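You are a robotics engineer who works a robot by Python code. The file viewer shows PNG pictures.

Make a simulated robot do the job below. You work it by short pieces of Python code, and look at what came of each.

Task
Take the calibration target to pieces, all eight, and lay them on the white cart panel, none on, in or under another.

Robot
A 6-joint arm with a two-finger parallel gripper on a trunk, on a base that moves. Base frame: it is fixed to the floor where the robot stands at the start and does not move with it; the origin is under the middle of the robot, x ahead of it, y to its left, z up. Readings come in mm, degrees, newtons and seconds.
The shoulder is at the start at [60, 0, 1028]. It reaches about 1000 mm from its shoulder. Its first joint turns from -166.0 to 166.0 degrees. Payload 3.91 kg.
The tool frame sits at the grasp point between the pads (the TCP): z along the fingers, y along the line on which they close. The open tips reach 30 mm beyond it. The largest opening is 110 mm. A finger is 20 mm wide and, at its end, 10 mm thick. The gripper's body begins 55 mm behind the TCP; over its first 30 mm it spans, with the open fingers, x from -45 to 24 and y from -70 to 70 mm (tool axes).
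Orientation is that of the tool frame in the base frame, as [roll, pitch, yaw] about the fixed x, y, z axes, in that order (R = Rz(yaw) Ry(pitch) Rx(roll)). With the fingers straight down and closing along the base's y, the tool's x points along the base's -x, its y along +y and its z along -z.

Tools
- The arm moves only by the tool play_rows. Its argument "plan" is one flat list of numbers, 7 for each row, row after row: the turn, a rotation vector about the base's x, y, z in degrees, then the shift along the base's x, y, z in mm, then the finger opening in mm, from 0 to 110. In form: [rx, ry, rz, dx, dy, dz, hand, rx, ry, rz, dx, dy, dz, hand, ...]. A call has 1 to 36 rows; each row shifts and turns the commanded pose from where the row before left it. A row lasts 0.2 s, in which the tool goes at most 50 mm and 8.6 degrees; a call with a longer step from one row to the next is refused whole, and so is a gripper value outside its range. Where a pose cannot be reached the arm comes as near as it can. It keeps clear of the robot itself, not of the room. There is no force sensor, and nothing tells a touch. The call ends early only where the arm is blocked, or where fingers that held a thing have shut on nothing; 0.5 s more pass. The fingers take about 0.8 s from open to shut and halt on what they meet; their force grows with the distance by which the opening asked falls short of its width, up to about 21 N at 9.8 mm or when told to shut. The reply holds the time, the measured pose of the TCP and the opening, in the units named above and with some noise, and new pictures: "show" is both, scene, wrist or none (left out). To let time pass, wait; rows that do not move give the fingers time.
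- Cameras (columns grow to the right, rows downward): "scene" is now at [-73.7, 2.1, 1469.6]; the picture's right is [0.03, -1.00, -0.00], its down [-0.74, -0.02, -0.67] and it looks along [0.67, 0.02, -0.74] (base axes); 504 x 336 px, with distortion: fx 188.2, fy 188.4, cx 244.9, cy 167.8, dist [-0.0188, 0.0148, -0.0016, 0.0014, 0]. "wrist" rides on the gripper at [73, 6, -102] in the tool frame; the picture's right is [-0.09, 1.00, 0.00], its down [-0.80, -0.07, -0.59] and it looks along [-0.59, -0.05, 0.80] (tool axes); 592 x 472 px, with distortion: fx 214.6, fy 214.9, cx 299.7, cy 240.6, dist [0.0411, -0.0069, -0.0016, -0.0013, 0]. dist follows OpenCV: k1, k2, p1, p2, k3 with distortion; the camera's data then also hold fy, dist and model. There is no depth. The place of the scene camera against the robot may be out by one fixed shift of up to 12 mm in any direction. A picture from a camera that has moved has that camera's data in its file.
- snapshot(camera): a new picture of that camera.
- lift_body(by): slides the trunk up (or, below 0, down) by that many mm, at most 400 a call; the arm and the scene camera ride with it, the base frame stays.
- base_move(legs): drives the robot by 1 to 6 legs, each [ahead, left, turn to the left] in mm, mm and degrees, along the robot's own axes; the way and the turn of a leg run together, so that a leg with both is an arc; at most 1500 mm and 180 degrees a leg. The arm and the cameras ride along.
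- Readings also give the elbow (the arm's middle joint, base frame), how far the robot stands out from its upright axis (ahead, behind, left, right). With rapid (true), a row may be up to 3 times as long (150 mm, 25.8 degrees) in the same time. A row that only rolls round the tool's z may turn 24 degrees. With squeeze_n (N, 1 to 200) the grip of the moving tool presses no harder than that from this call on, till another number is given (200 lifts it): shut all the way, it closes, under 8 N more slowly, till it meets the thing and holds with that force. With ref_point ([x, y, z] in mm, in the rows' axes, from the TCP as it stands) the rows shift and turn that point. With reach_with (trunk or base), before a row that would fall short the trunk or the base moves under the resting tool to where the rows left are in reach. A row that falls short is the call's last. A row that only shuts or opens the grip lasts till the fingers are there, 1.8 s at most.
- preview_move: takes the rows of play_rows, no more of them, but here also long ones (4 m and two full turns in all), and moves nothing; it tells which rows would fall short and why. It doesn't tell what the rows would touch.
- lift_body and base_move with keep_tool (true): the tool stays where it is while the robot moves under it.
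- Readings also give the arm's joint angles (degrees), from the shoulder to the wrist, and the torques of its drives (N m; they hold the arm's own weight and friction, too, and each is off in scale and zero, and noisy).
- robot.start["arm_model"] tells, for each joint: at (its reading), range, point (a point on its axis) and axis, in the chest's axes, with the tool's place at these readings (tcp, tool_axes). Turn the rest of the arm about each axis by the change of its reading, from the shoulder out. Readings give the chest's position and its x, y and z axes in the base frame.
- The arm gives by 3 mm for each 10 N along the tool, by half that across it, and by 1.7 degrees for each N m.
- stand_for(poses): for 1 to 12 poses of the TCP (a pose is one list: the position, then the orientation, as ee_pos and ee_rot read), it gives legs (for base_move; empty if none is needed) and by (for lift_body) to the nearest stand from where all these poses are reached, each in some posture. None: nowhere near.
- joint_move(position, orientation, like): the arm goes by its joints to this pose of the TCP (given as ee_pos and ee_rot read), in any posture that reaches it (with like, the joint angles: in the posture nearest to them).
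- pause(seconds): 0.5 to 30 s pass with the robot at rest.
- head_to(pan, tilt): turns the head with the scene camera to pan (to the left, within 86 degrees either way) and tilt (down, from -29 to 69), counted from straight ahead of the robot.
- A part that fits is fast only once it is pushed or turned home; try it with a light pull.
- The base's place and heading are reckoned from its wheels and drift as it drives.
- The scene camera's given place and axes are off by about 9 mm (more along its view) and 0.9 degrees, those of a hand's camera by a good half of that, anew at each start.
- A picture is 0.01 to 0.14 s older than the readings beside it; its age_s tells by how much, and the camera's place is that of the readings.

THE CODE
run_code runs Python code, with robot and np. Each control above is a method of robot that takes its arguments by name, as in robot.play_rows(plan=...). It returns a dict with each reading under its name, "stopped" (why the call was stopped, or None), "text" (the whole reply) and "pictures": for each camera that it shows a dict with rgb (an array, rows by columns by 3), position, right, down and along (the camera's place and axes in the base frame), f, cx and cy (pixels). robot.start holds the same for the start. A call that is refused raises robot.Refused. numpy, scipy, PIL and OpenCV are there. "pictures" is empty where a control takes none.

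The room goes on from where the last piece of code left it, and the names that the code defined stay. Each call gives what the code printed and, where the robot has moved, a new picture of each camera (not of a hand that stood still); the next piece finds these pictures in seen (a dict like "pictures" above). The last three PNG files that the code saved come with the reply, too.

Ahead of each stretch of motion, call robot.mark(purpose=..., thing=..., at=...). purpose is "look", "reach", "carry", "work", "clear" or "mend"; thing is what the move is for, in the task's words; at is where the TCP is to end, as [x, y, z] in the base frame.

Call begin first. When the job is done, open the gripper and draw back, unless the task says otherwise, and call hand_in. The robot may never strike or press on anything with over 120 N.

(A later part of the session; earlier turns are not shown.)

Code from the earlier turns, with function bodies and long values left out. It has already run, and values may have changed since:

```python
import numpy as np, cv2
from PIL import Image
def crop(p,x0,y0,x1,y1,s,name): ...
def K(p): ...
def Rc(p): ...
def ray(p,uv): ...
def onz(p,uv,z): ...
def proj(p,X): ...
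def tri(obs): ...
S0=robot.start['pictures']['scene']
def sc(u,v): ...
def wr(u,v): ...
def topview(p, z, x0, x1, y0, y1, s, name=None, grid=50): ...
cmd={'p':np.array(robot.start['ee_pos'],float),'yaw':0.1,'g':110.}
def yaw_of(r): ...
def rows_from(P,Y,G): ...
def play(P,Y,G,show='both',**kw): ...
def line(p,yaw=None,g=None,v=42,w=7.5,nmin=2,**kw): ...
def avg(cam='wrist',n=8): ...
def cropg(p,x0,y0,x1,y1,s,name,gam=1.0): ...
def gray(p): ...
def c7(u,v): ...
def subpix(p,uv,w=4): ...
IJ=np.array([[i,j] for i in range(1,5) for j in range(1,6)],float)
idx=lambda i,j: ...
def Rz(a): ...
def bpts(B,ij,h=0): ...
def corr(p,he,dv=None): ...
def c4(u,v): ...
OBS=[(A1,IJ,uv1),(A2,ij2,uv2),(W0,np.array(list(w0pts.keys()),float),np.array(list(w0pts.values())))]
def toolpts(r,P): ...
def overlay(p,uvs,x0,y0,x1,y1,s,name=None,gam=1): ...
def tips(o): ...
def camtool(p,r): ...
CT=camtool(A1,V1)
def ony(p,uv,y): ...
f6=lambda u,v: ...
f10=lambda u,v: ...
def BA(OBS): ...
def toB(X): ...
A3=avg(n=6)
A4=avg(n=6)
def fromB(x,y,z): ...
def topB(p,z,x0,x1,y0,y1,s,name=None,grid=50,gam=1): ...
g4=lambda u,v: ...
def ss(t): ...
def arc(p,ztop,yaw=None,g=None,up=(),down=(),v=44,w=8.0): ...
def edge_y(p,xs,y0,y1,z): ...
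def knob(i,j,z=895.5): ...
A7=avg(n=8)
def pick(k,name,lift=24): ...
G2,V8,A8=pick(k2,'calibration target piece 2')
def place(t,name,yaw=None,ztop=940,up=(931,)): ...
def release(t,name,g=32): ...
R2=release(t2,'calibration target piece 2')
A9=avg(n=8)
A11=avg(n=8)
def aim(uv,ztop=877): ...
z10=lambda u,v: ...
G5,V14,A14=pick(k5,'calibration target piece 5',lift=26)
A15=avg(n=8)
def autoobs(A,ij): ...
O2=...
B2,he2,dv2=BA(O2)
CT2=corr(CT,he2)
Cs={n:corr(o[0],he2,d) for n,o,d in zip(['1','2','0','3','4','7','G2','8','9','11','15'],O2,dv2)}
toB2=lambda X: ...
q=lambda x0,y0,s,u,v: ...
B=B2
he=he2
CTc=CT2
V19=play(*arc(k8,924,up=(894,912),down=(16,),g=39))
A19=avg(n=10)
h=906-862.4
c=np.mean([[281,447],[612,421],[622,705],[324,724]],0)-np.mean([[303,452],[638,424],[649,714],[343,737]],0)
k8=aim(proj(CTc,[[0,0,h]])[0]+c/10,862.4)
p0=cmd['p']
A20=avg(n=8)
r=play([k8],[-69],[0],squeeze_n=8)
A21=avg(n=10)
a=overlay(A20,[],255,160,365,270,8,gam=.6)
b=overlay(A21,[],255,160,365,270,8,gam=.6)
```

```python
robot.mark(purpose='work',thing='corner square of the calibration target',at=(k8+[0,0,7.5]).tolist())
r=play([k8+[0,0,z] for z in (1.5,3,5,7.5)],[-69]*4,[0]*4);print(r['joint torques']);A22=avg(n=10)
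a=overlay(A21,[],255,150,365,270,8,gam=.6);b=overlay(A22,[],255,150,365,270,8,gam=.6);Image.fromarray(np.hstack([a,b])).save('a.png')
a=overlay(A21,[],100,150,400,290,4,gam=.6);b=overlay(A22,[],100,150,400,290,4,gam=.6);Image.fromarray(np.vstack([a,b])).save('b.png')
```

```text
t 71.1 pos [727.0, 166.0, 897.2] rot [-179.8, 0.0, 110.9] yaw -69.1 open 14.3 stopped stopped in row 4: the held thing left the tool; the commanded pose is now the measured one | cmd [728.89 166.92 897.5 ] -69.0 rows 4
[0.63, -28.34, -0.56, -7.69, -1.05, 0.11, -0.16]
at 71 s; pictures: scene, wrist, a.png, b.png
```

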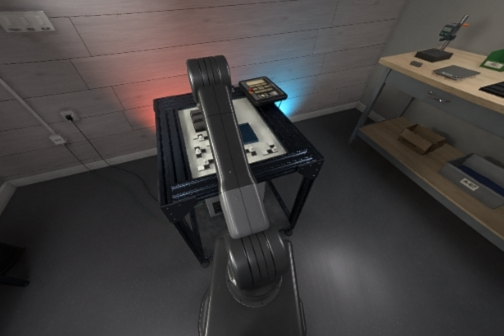

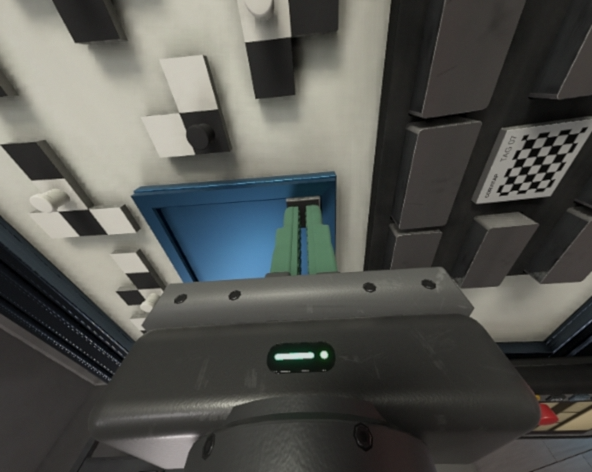

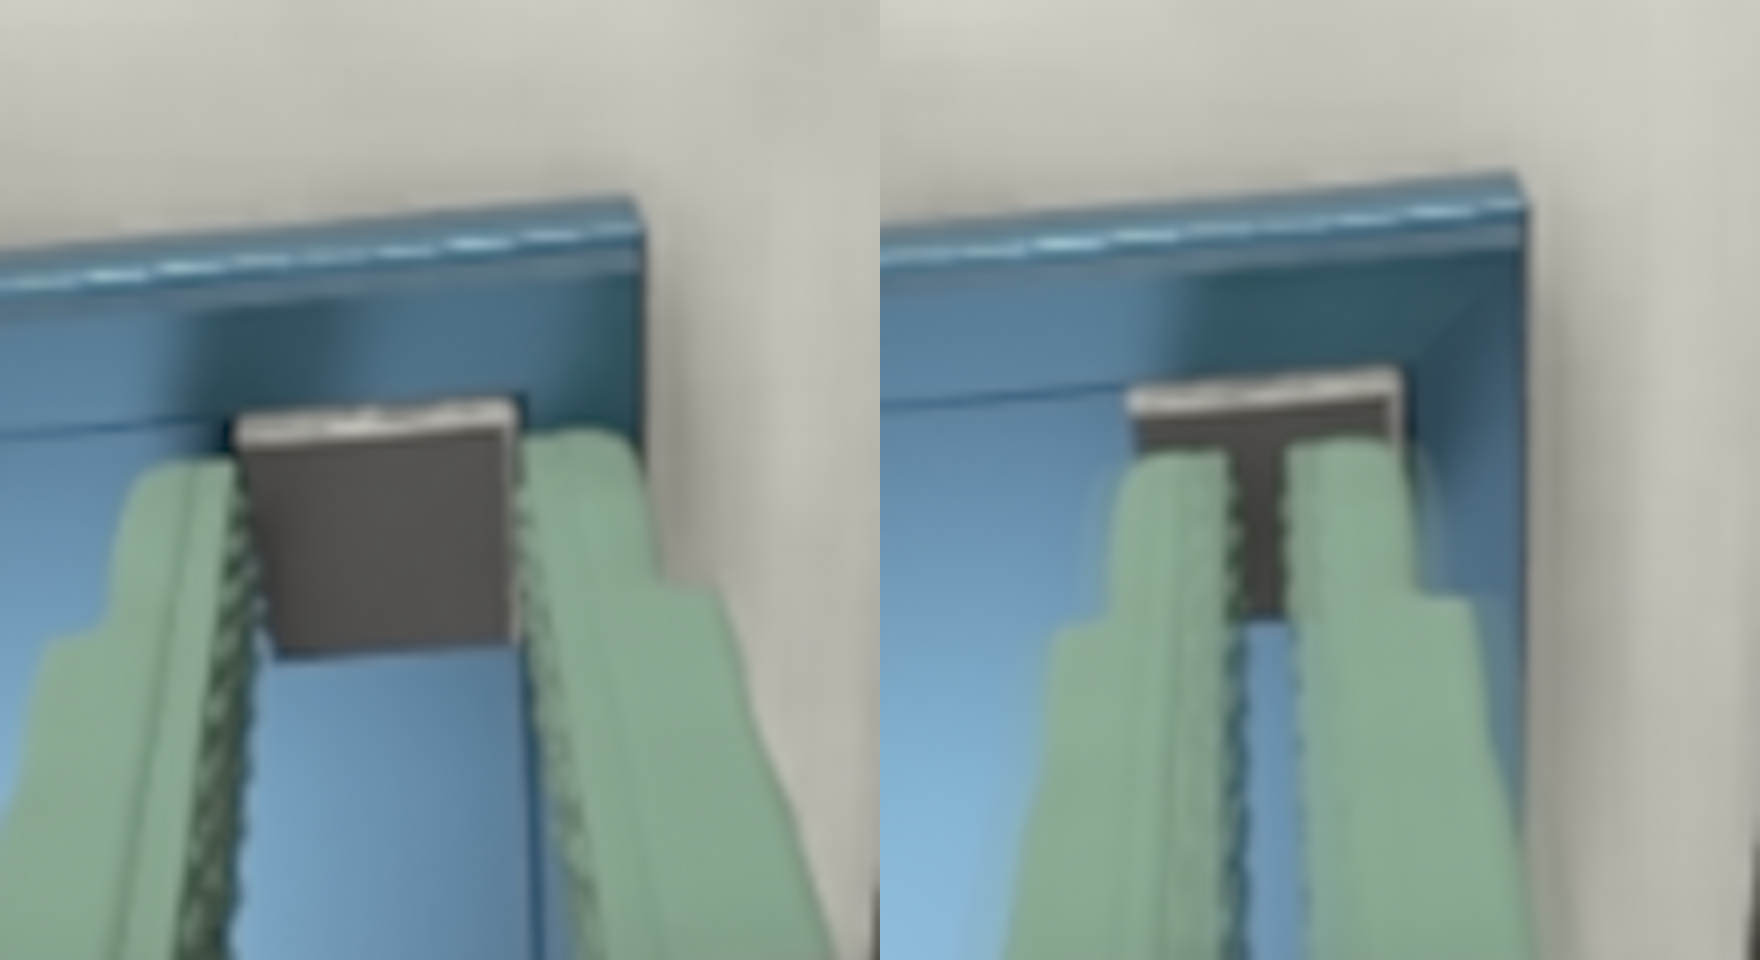

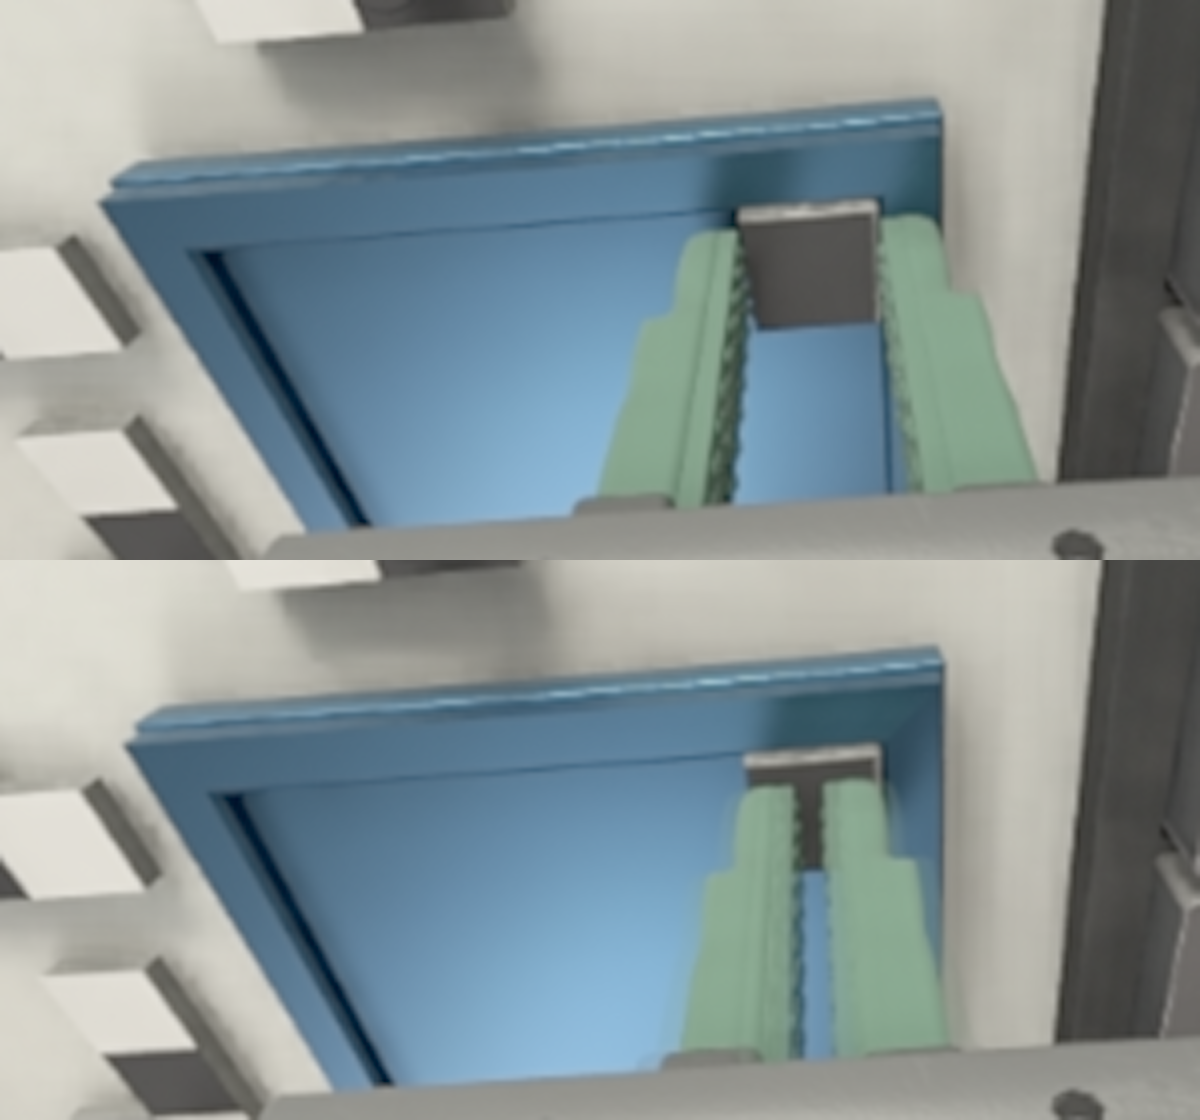

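```python
cmd['p']=np.array(r['ee_pos'],float)
A23=avg(n=10);C23=corr(A23,he)
lab=[cv2.rotate(overlay(a,[],230,235,470,280,6,gam=.7),cv2.ROTATE_180) for a in R2]+[cv2.rotate(overlay(A3,[],280,145,520,190,6,gam=.7),cv2.ROTATE_180)]
Image.fromarray(np.vstack(lab)).save('a.png')
ims=[topB(corr(a,he),852,-40,200,60,260,2.6,grid=0,gam=.6) for a in (A15,A19,A23)];Image.fromarray(np.hstack(ims)).save('b.png')
a=overlay(A14,[],85,135,175,215,10,gam=.5);b=overlay(A21,[],115,175,205,255,10,gam=.5);Image.fromarray(np.hstack([a,b])).save('c.png')
```

```text
at 71 s; pictures: a.png, b.png, c.png
```

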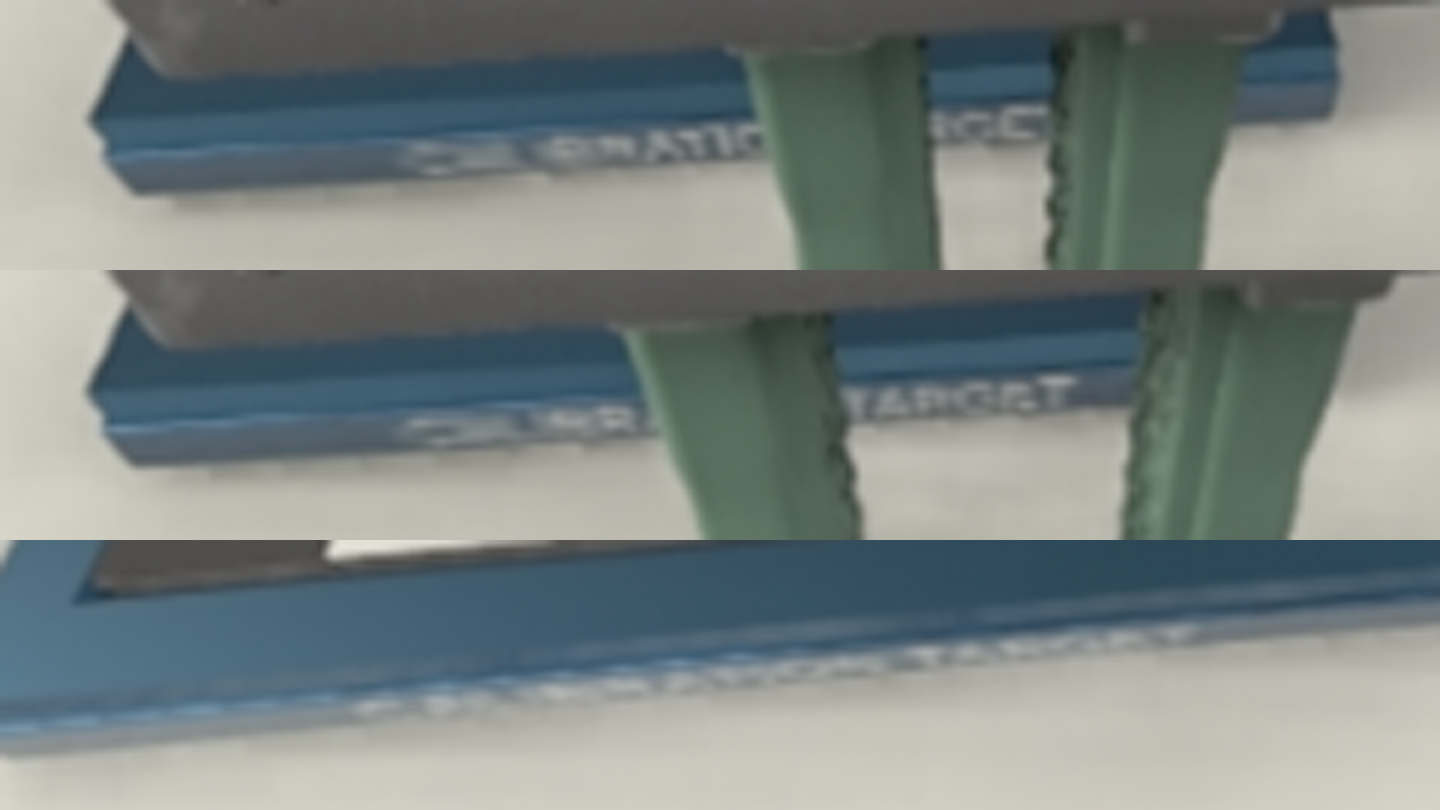

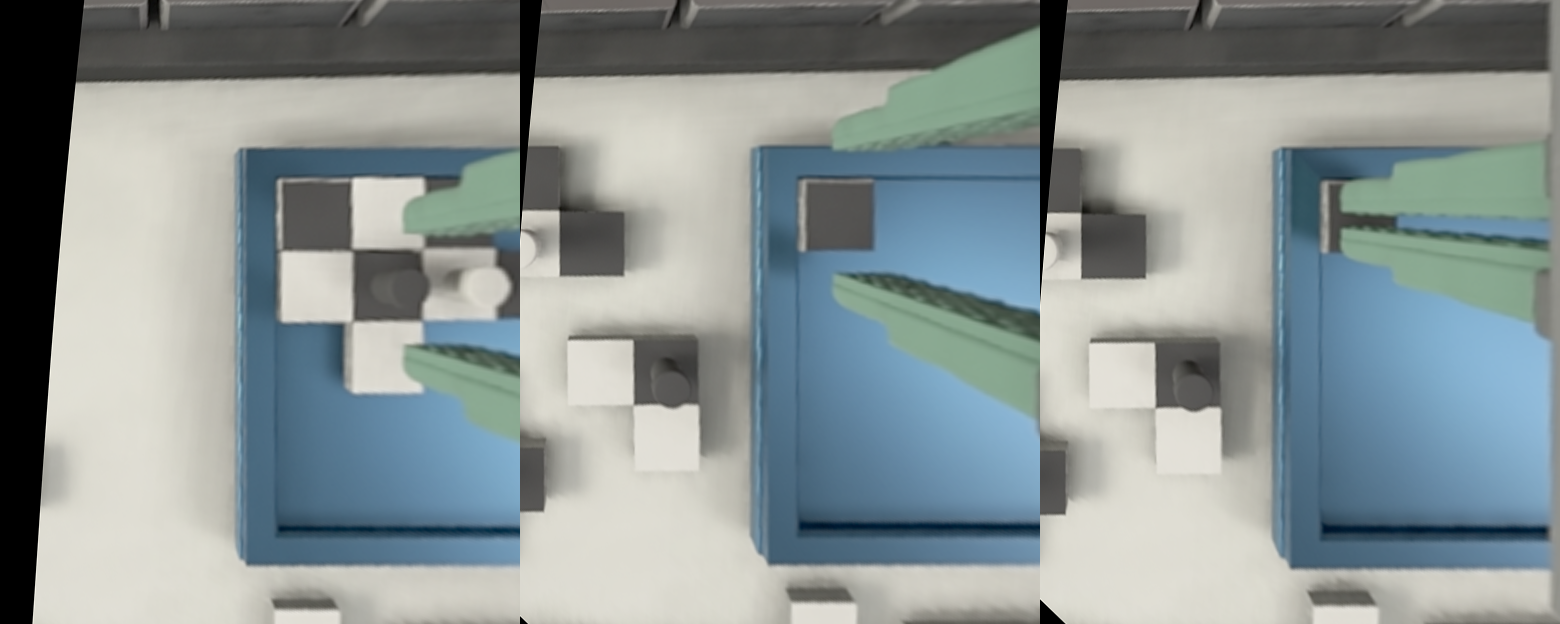

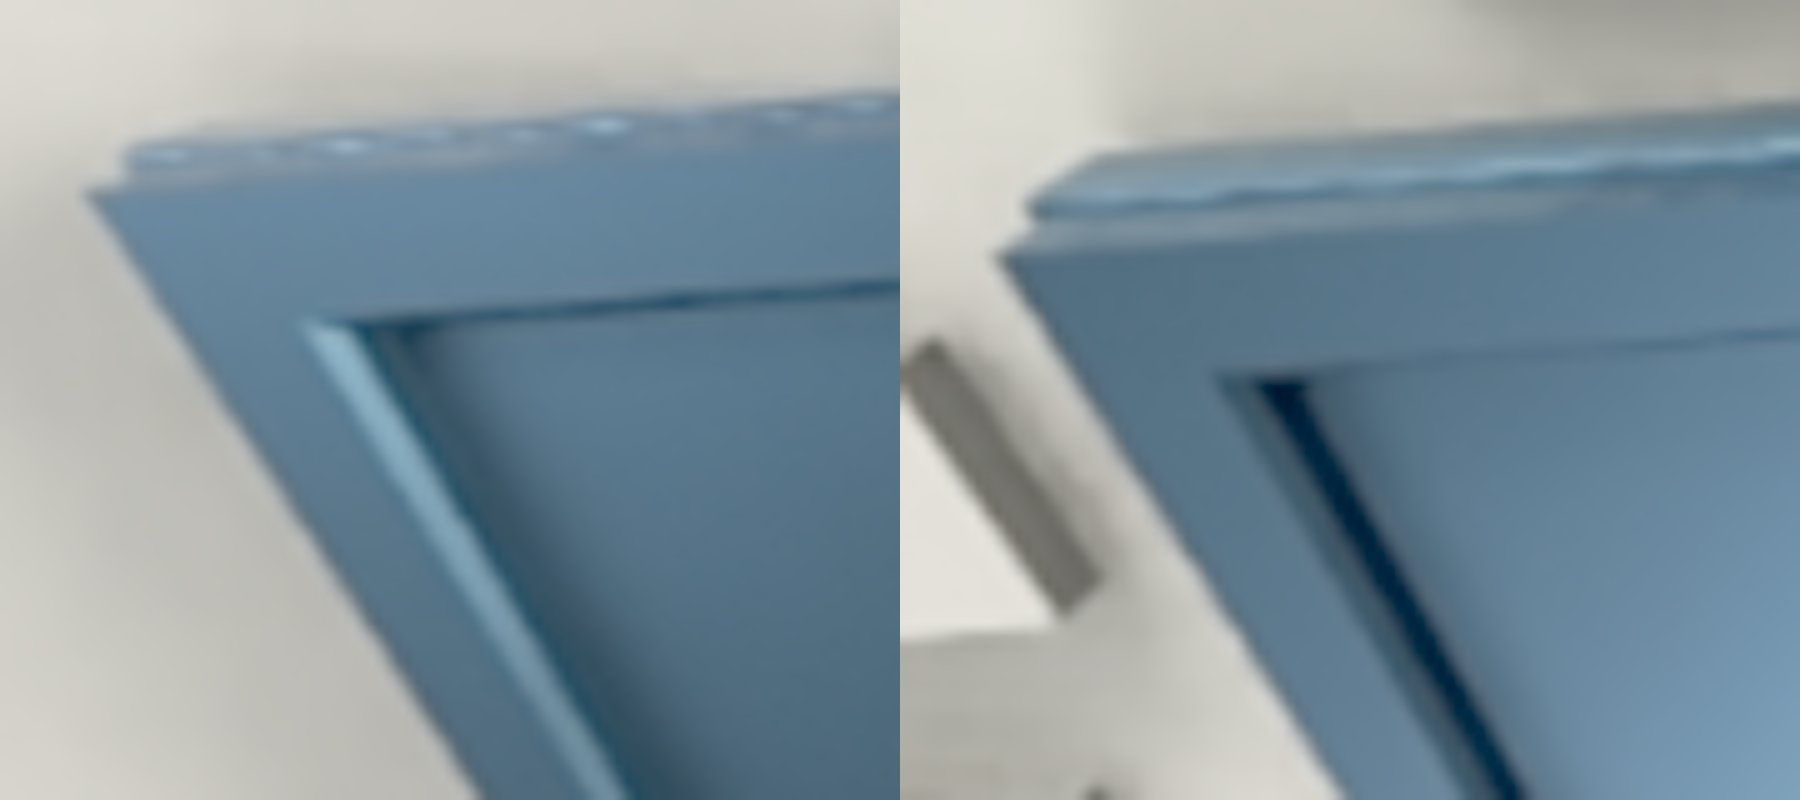

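```python
p0=cmd['p'].copy();d=Rz(B[3])@np.array([-1,-1,0.])/2**.5
pz=np.array([p0[0],p0[1],891.5])
robot.mark(purpose='work',thing='corner square of the calibration target',at=(pz+9*d).tolist())
r=play([pz+[0,0,2.5],pz,pz+2*d,pz+5.5*d,pz+9*d],[-69]*5,[0]*5);print(r['joint torques']);A24=avg(n=10);V24=r
a=overlay(A23,[],255,140,365,260,8,gam=.6);b=overlay(A24,[],255,140,365,260,8,gam=.6);Image.fromarray(np.hstack([a,b])).save('a.png')
ims=[topB(corr(a,he),852,-40,200,60,260,3.6,grid=26,gam=.6) for a in (A23,A24)];Image.fromarray(np.hstack(ims)).save('b.png')
```

```text
t 72.8 pos [722.7, 159.0, 893.3] rot [-179.9, -0.1, 111.0] yaw -69.0 open 0.1 stopped None | cmd [723.32 157.79 891.5 ] -69.0 rows 5
[3.27, -25.5, -0.47, -5.6, -1.51, 0.11, -0.14]
at 73 s; pictures: scene, wrist, a.png, b.png
```

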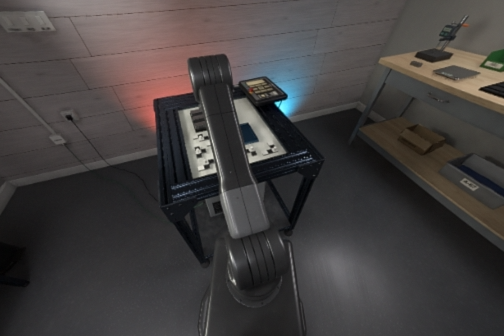

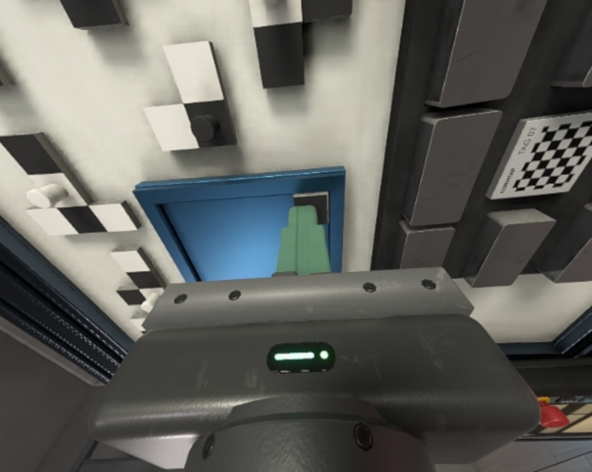

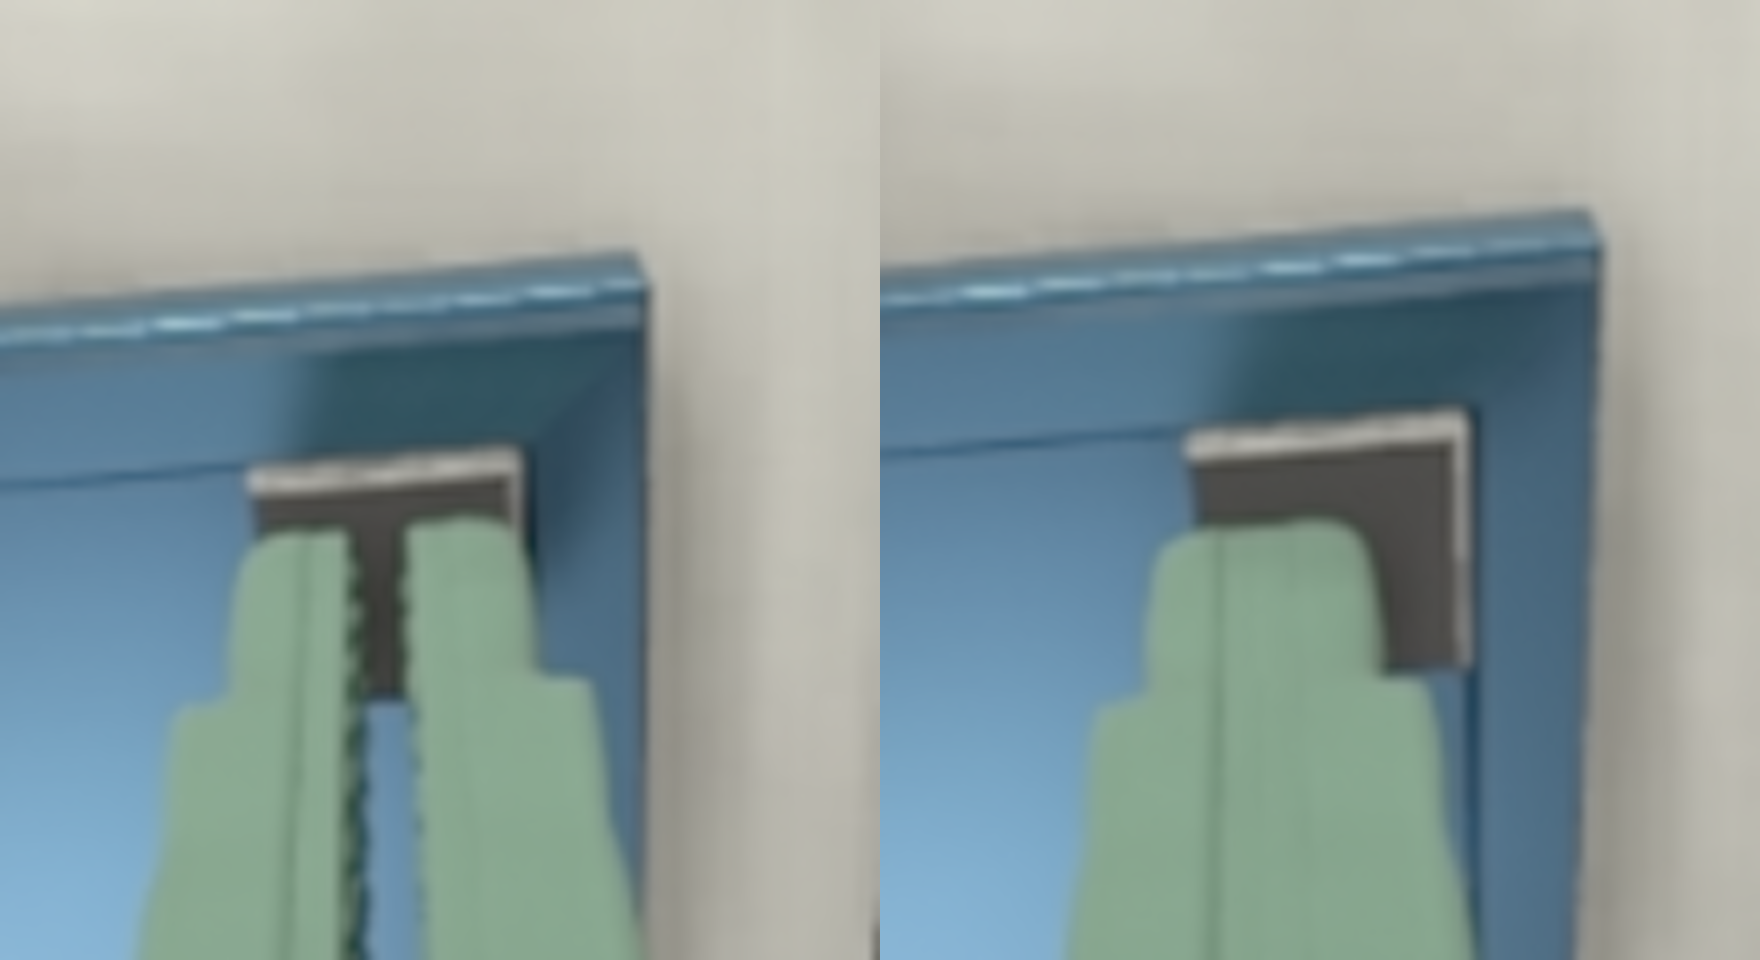

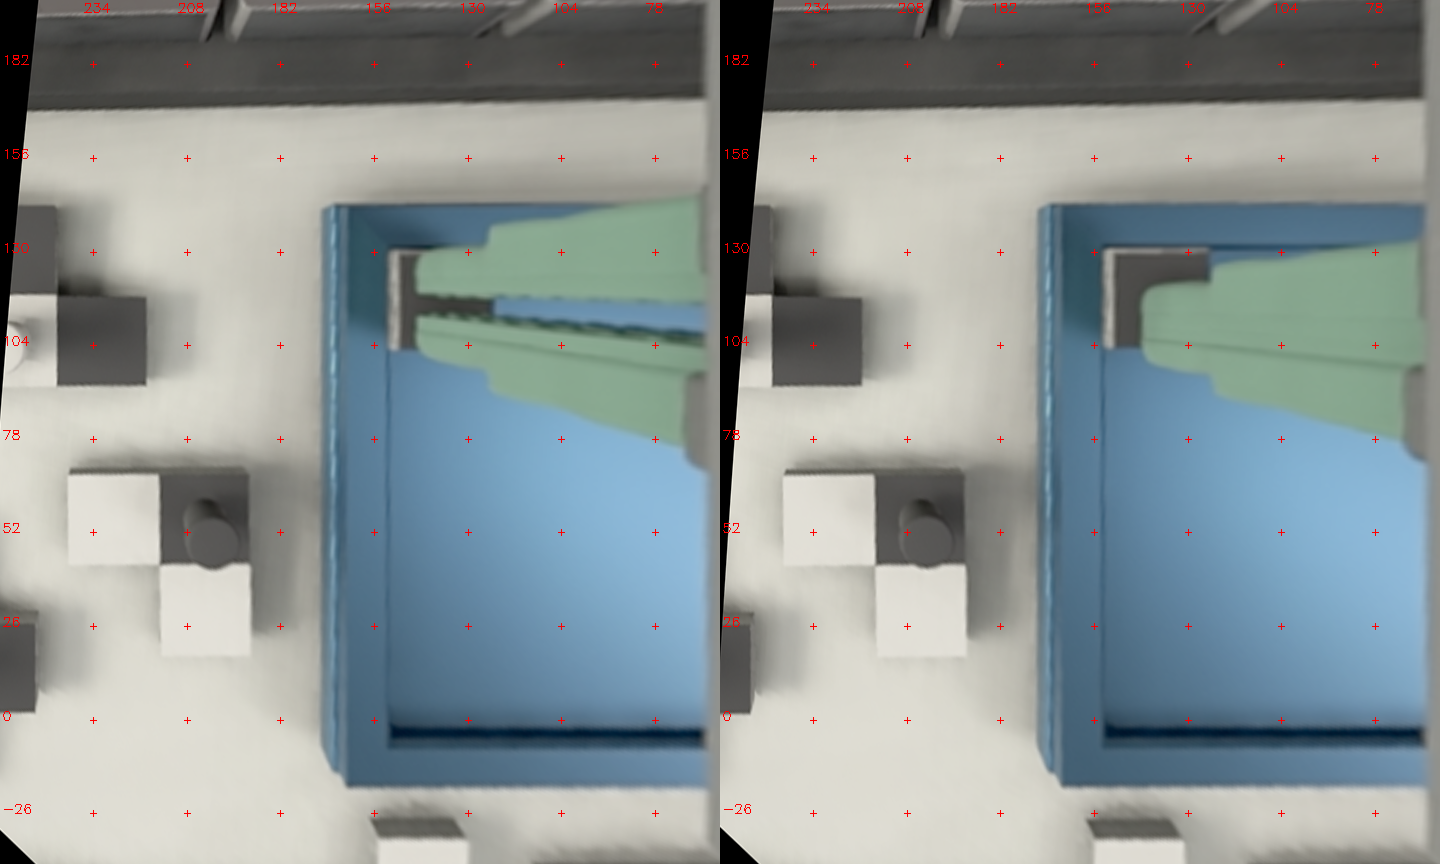

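```python
pe=fromB(20,190,1100);p0=cmd['p'].copy()
robot.mark(purpose='clear',thing='calibration target',at=pe.tolist())
sz=np.array([.04,.17,.37,.56,.73,.88,.97,1]);sh=np.array([0,0,.1,.3,.56,.8,.95,1])
P=np.c_[p0[:2]+np.outer(sh,(pe-p0)[:2]),p0[2]+sz*(pe[2]-p0[2])]
r=play(P,[-69]*8,[0,0]+[110]*6,squeeze_n=200);AF=avg(n=10);SF=avg('scene',10)
topB(corr(AF,he),850,-170,420,-140,360,2,'a.png',grid=0,gam=.9)
a=overlay(S0,[],165,75,305,195,6,gam=.8);b=overlay(SF,[],165,75,305,195,6,gam=.8);Image.fromarray(np.hstack([a,b])).save('b.png')
```

```text
t 74.8 pos [621.7, 175.4, 1101.2] rot [-179.8, 0.1, 110.8] yaw -69.2 open 110.0 stopped None | cmd [ 622.2   176.45 1100.  ] -69.0 rows 8
at 75 s; pictures: scene, wrist, a.png, b.png
```

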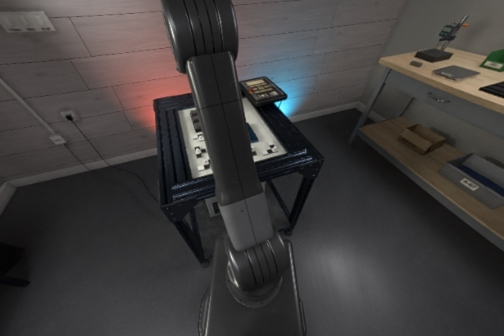

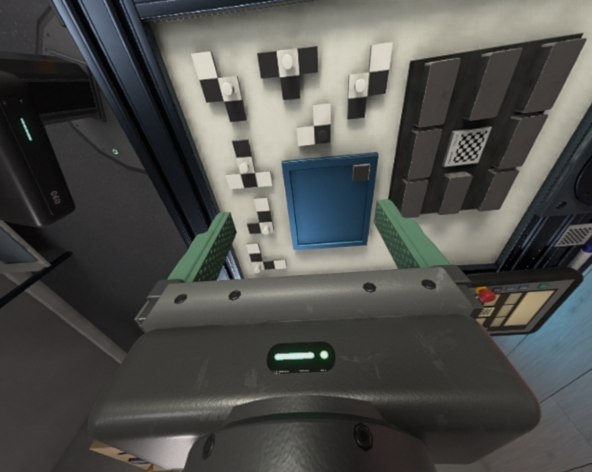

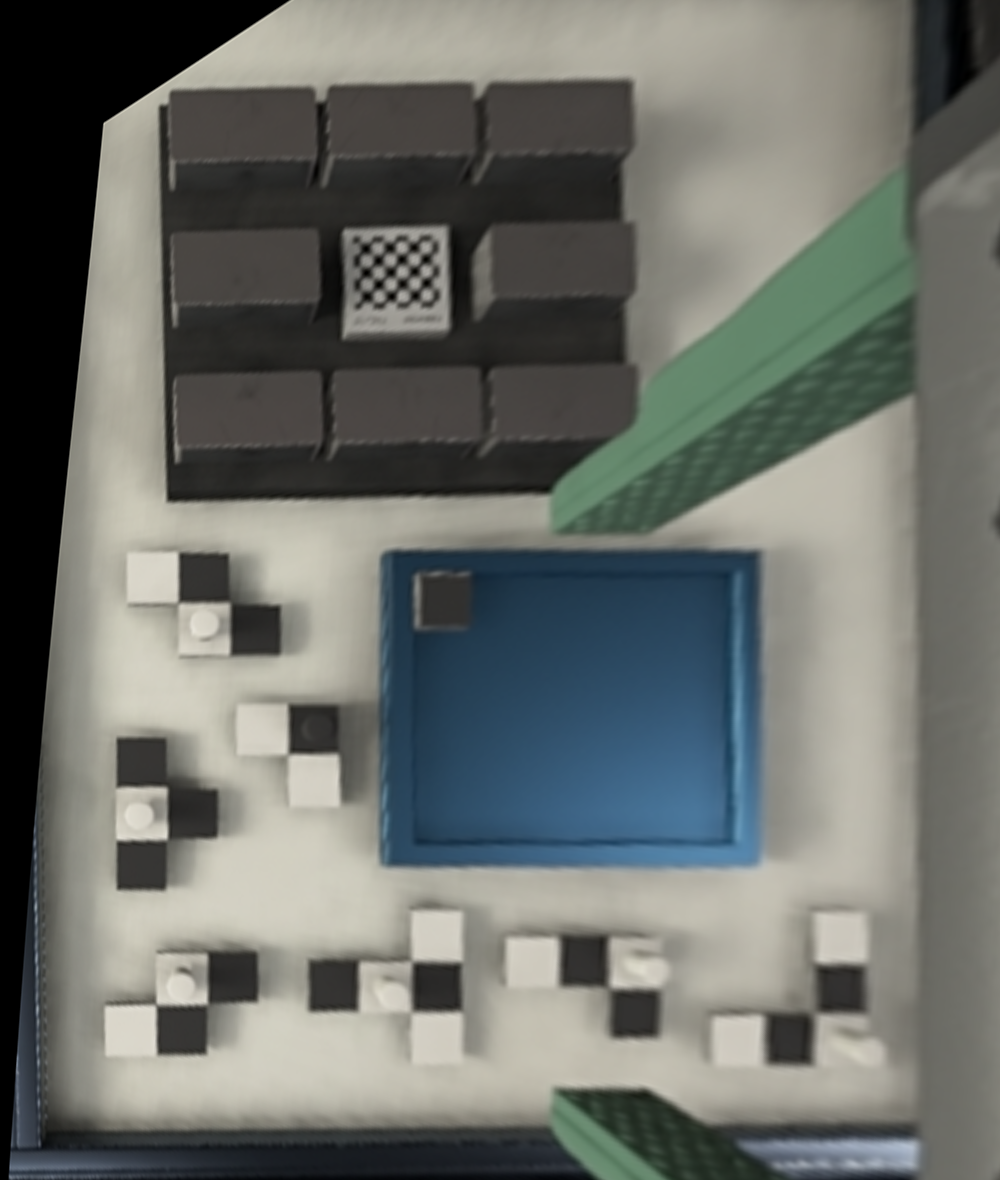

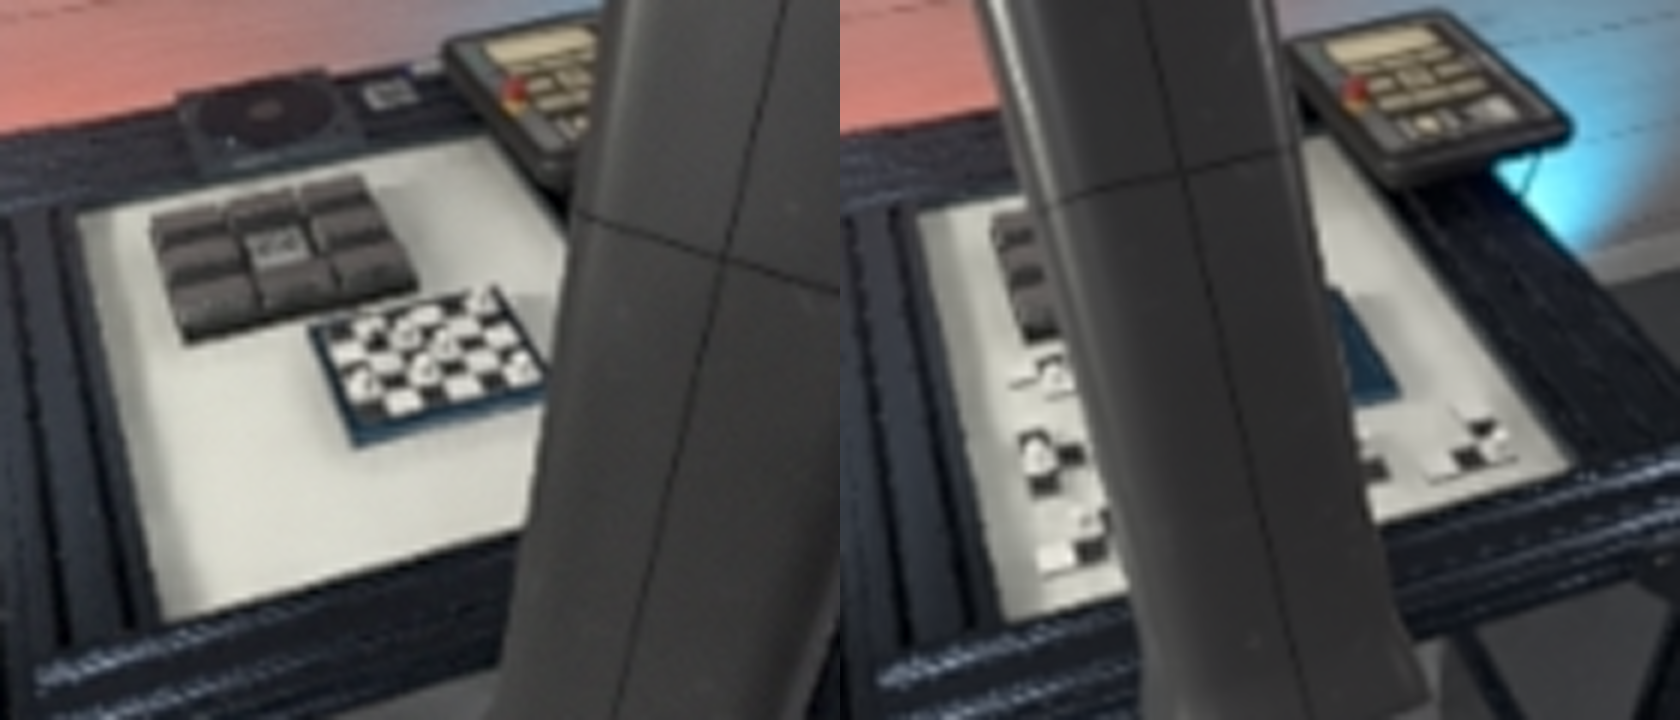

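Request:
hand_in()

```text
Handed in.
```

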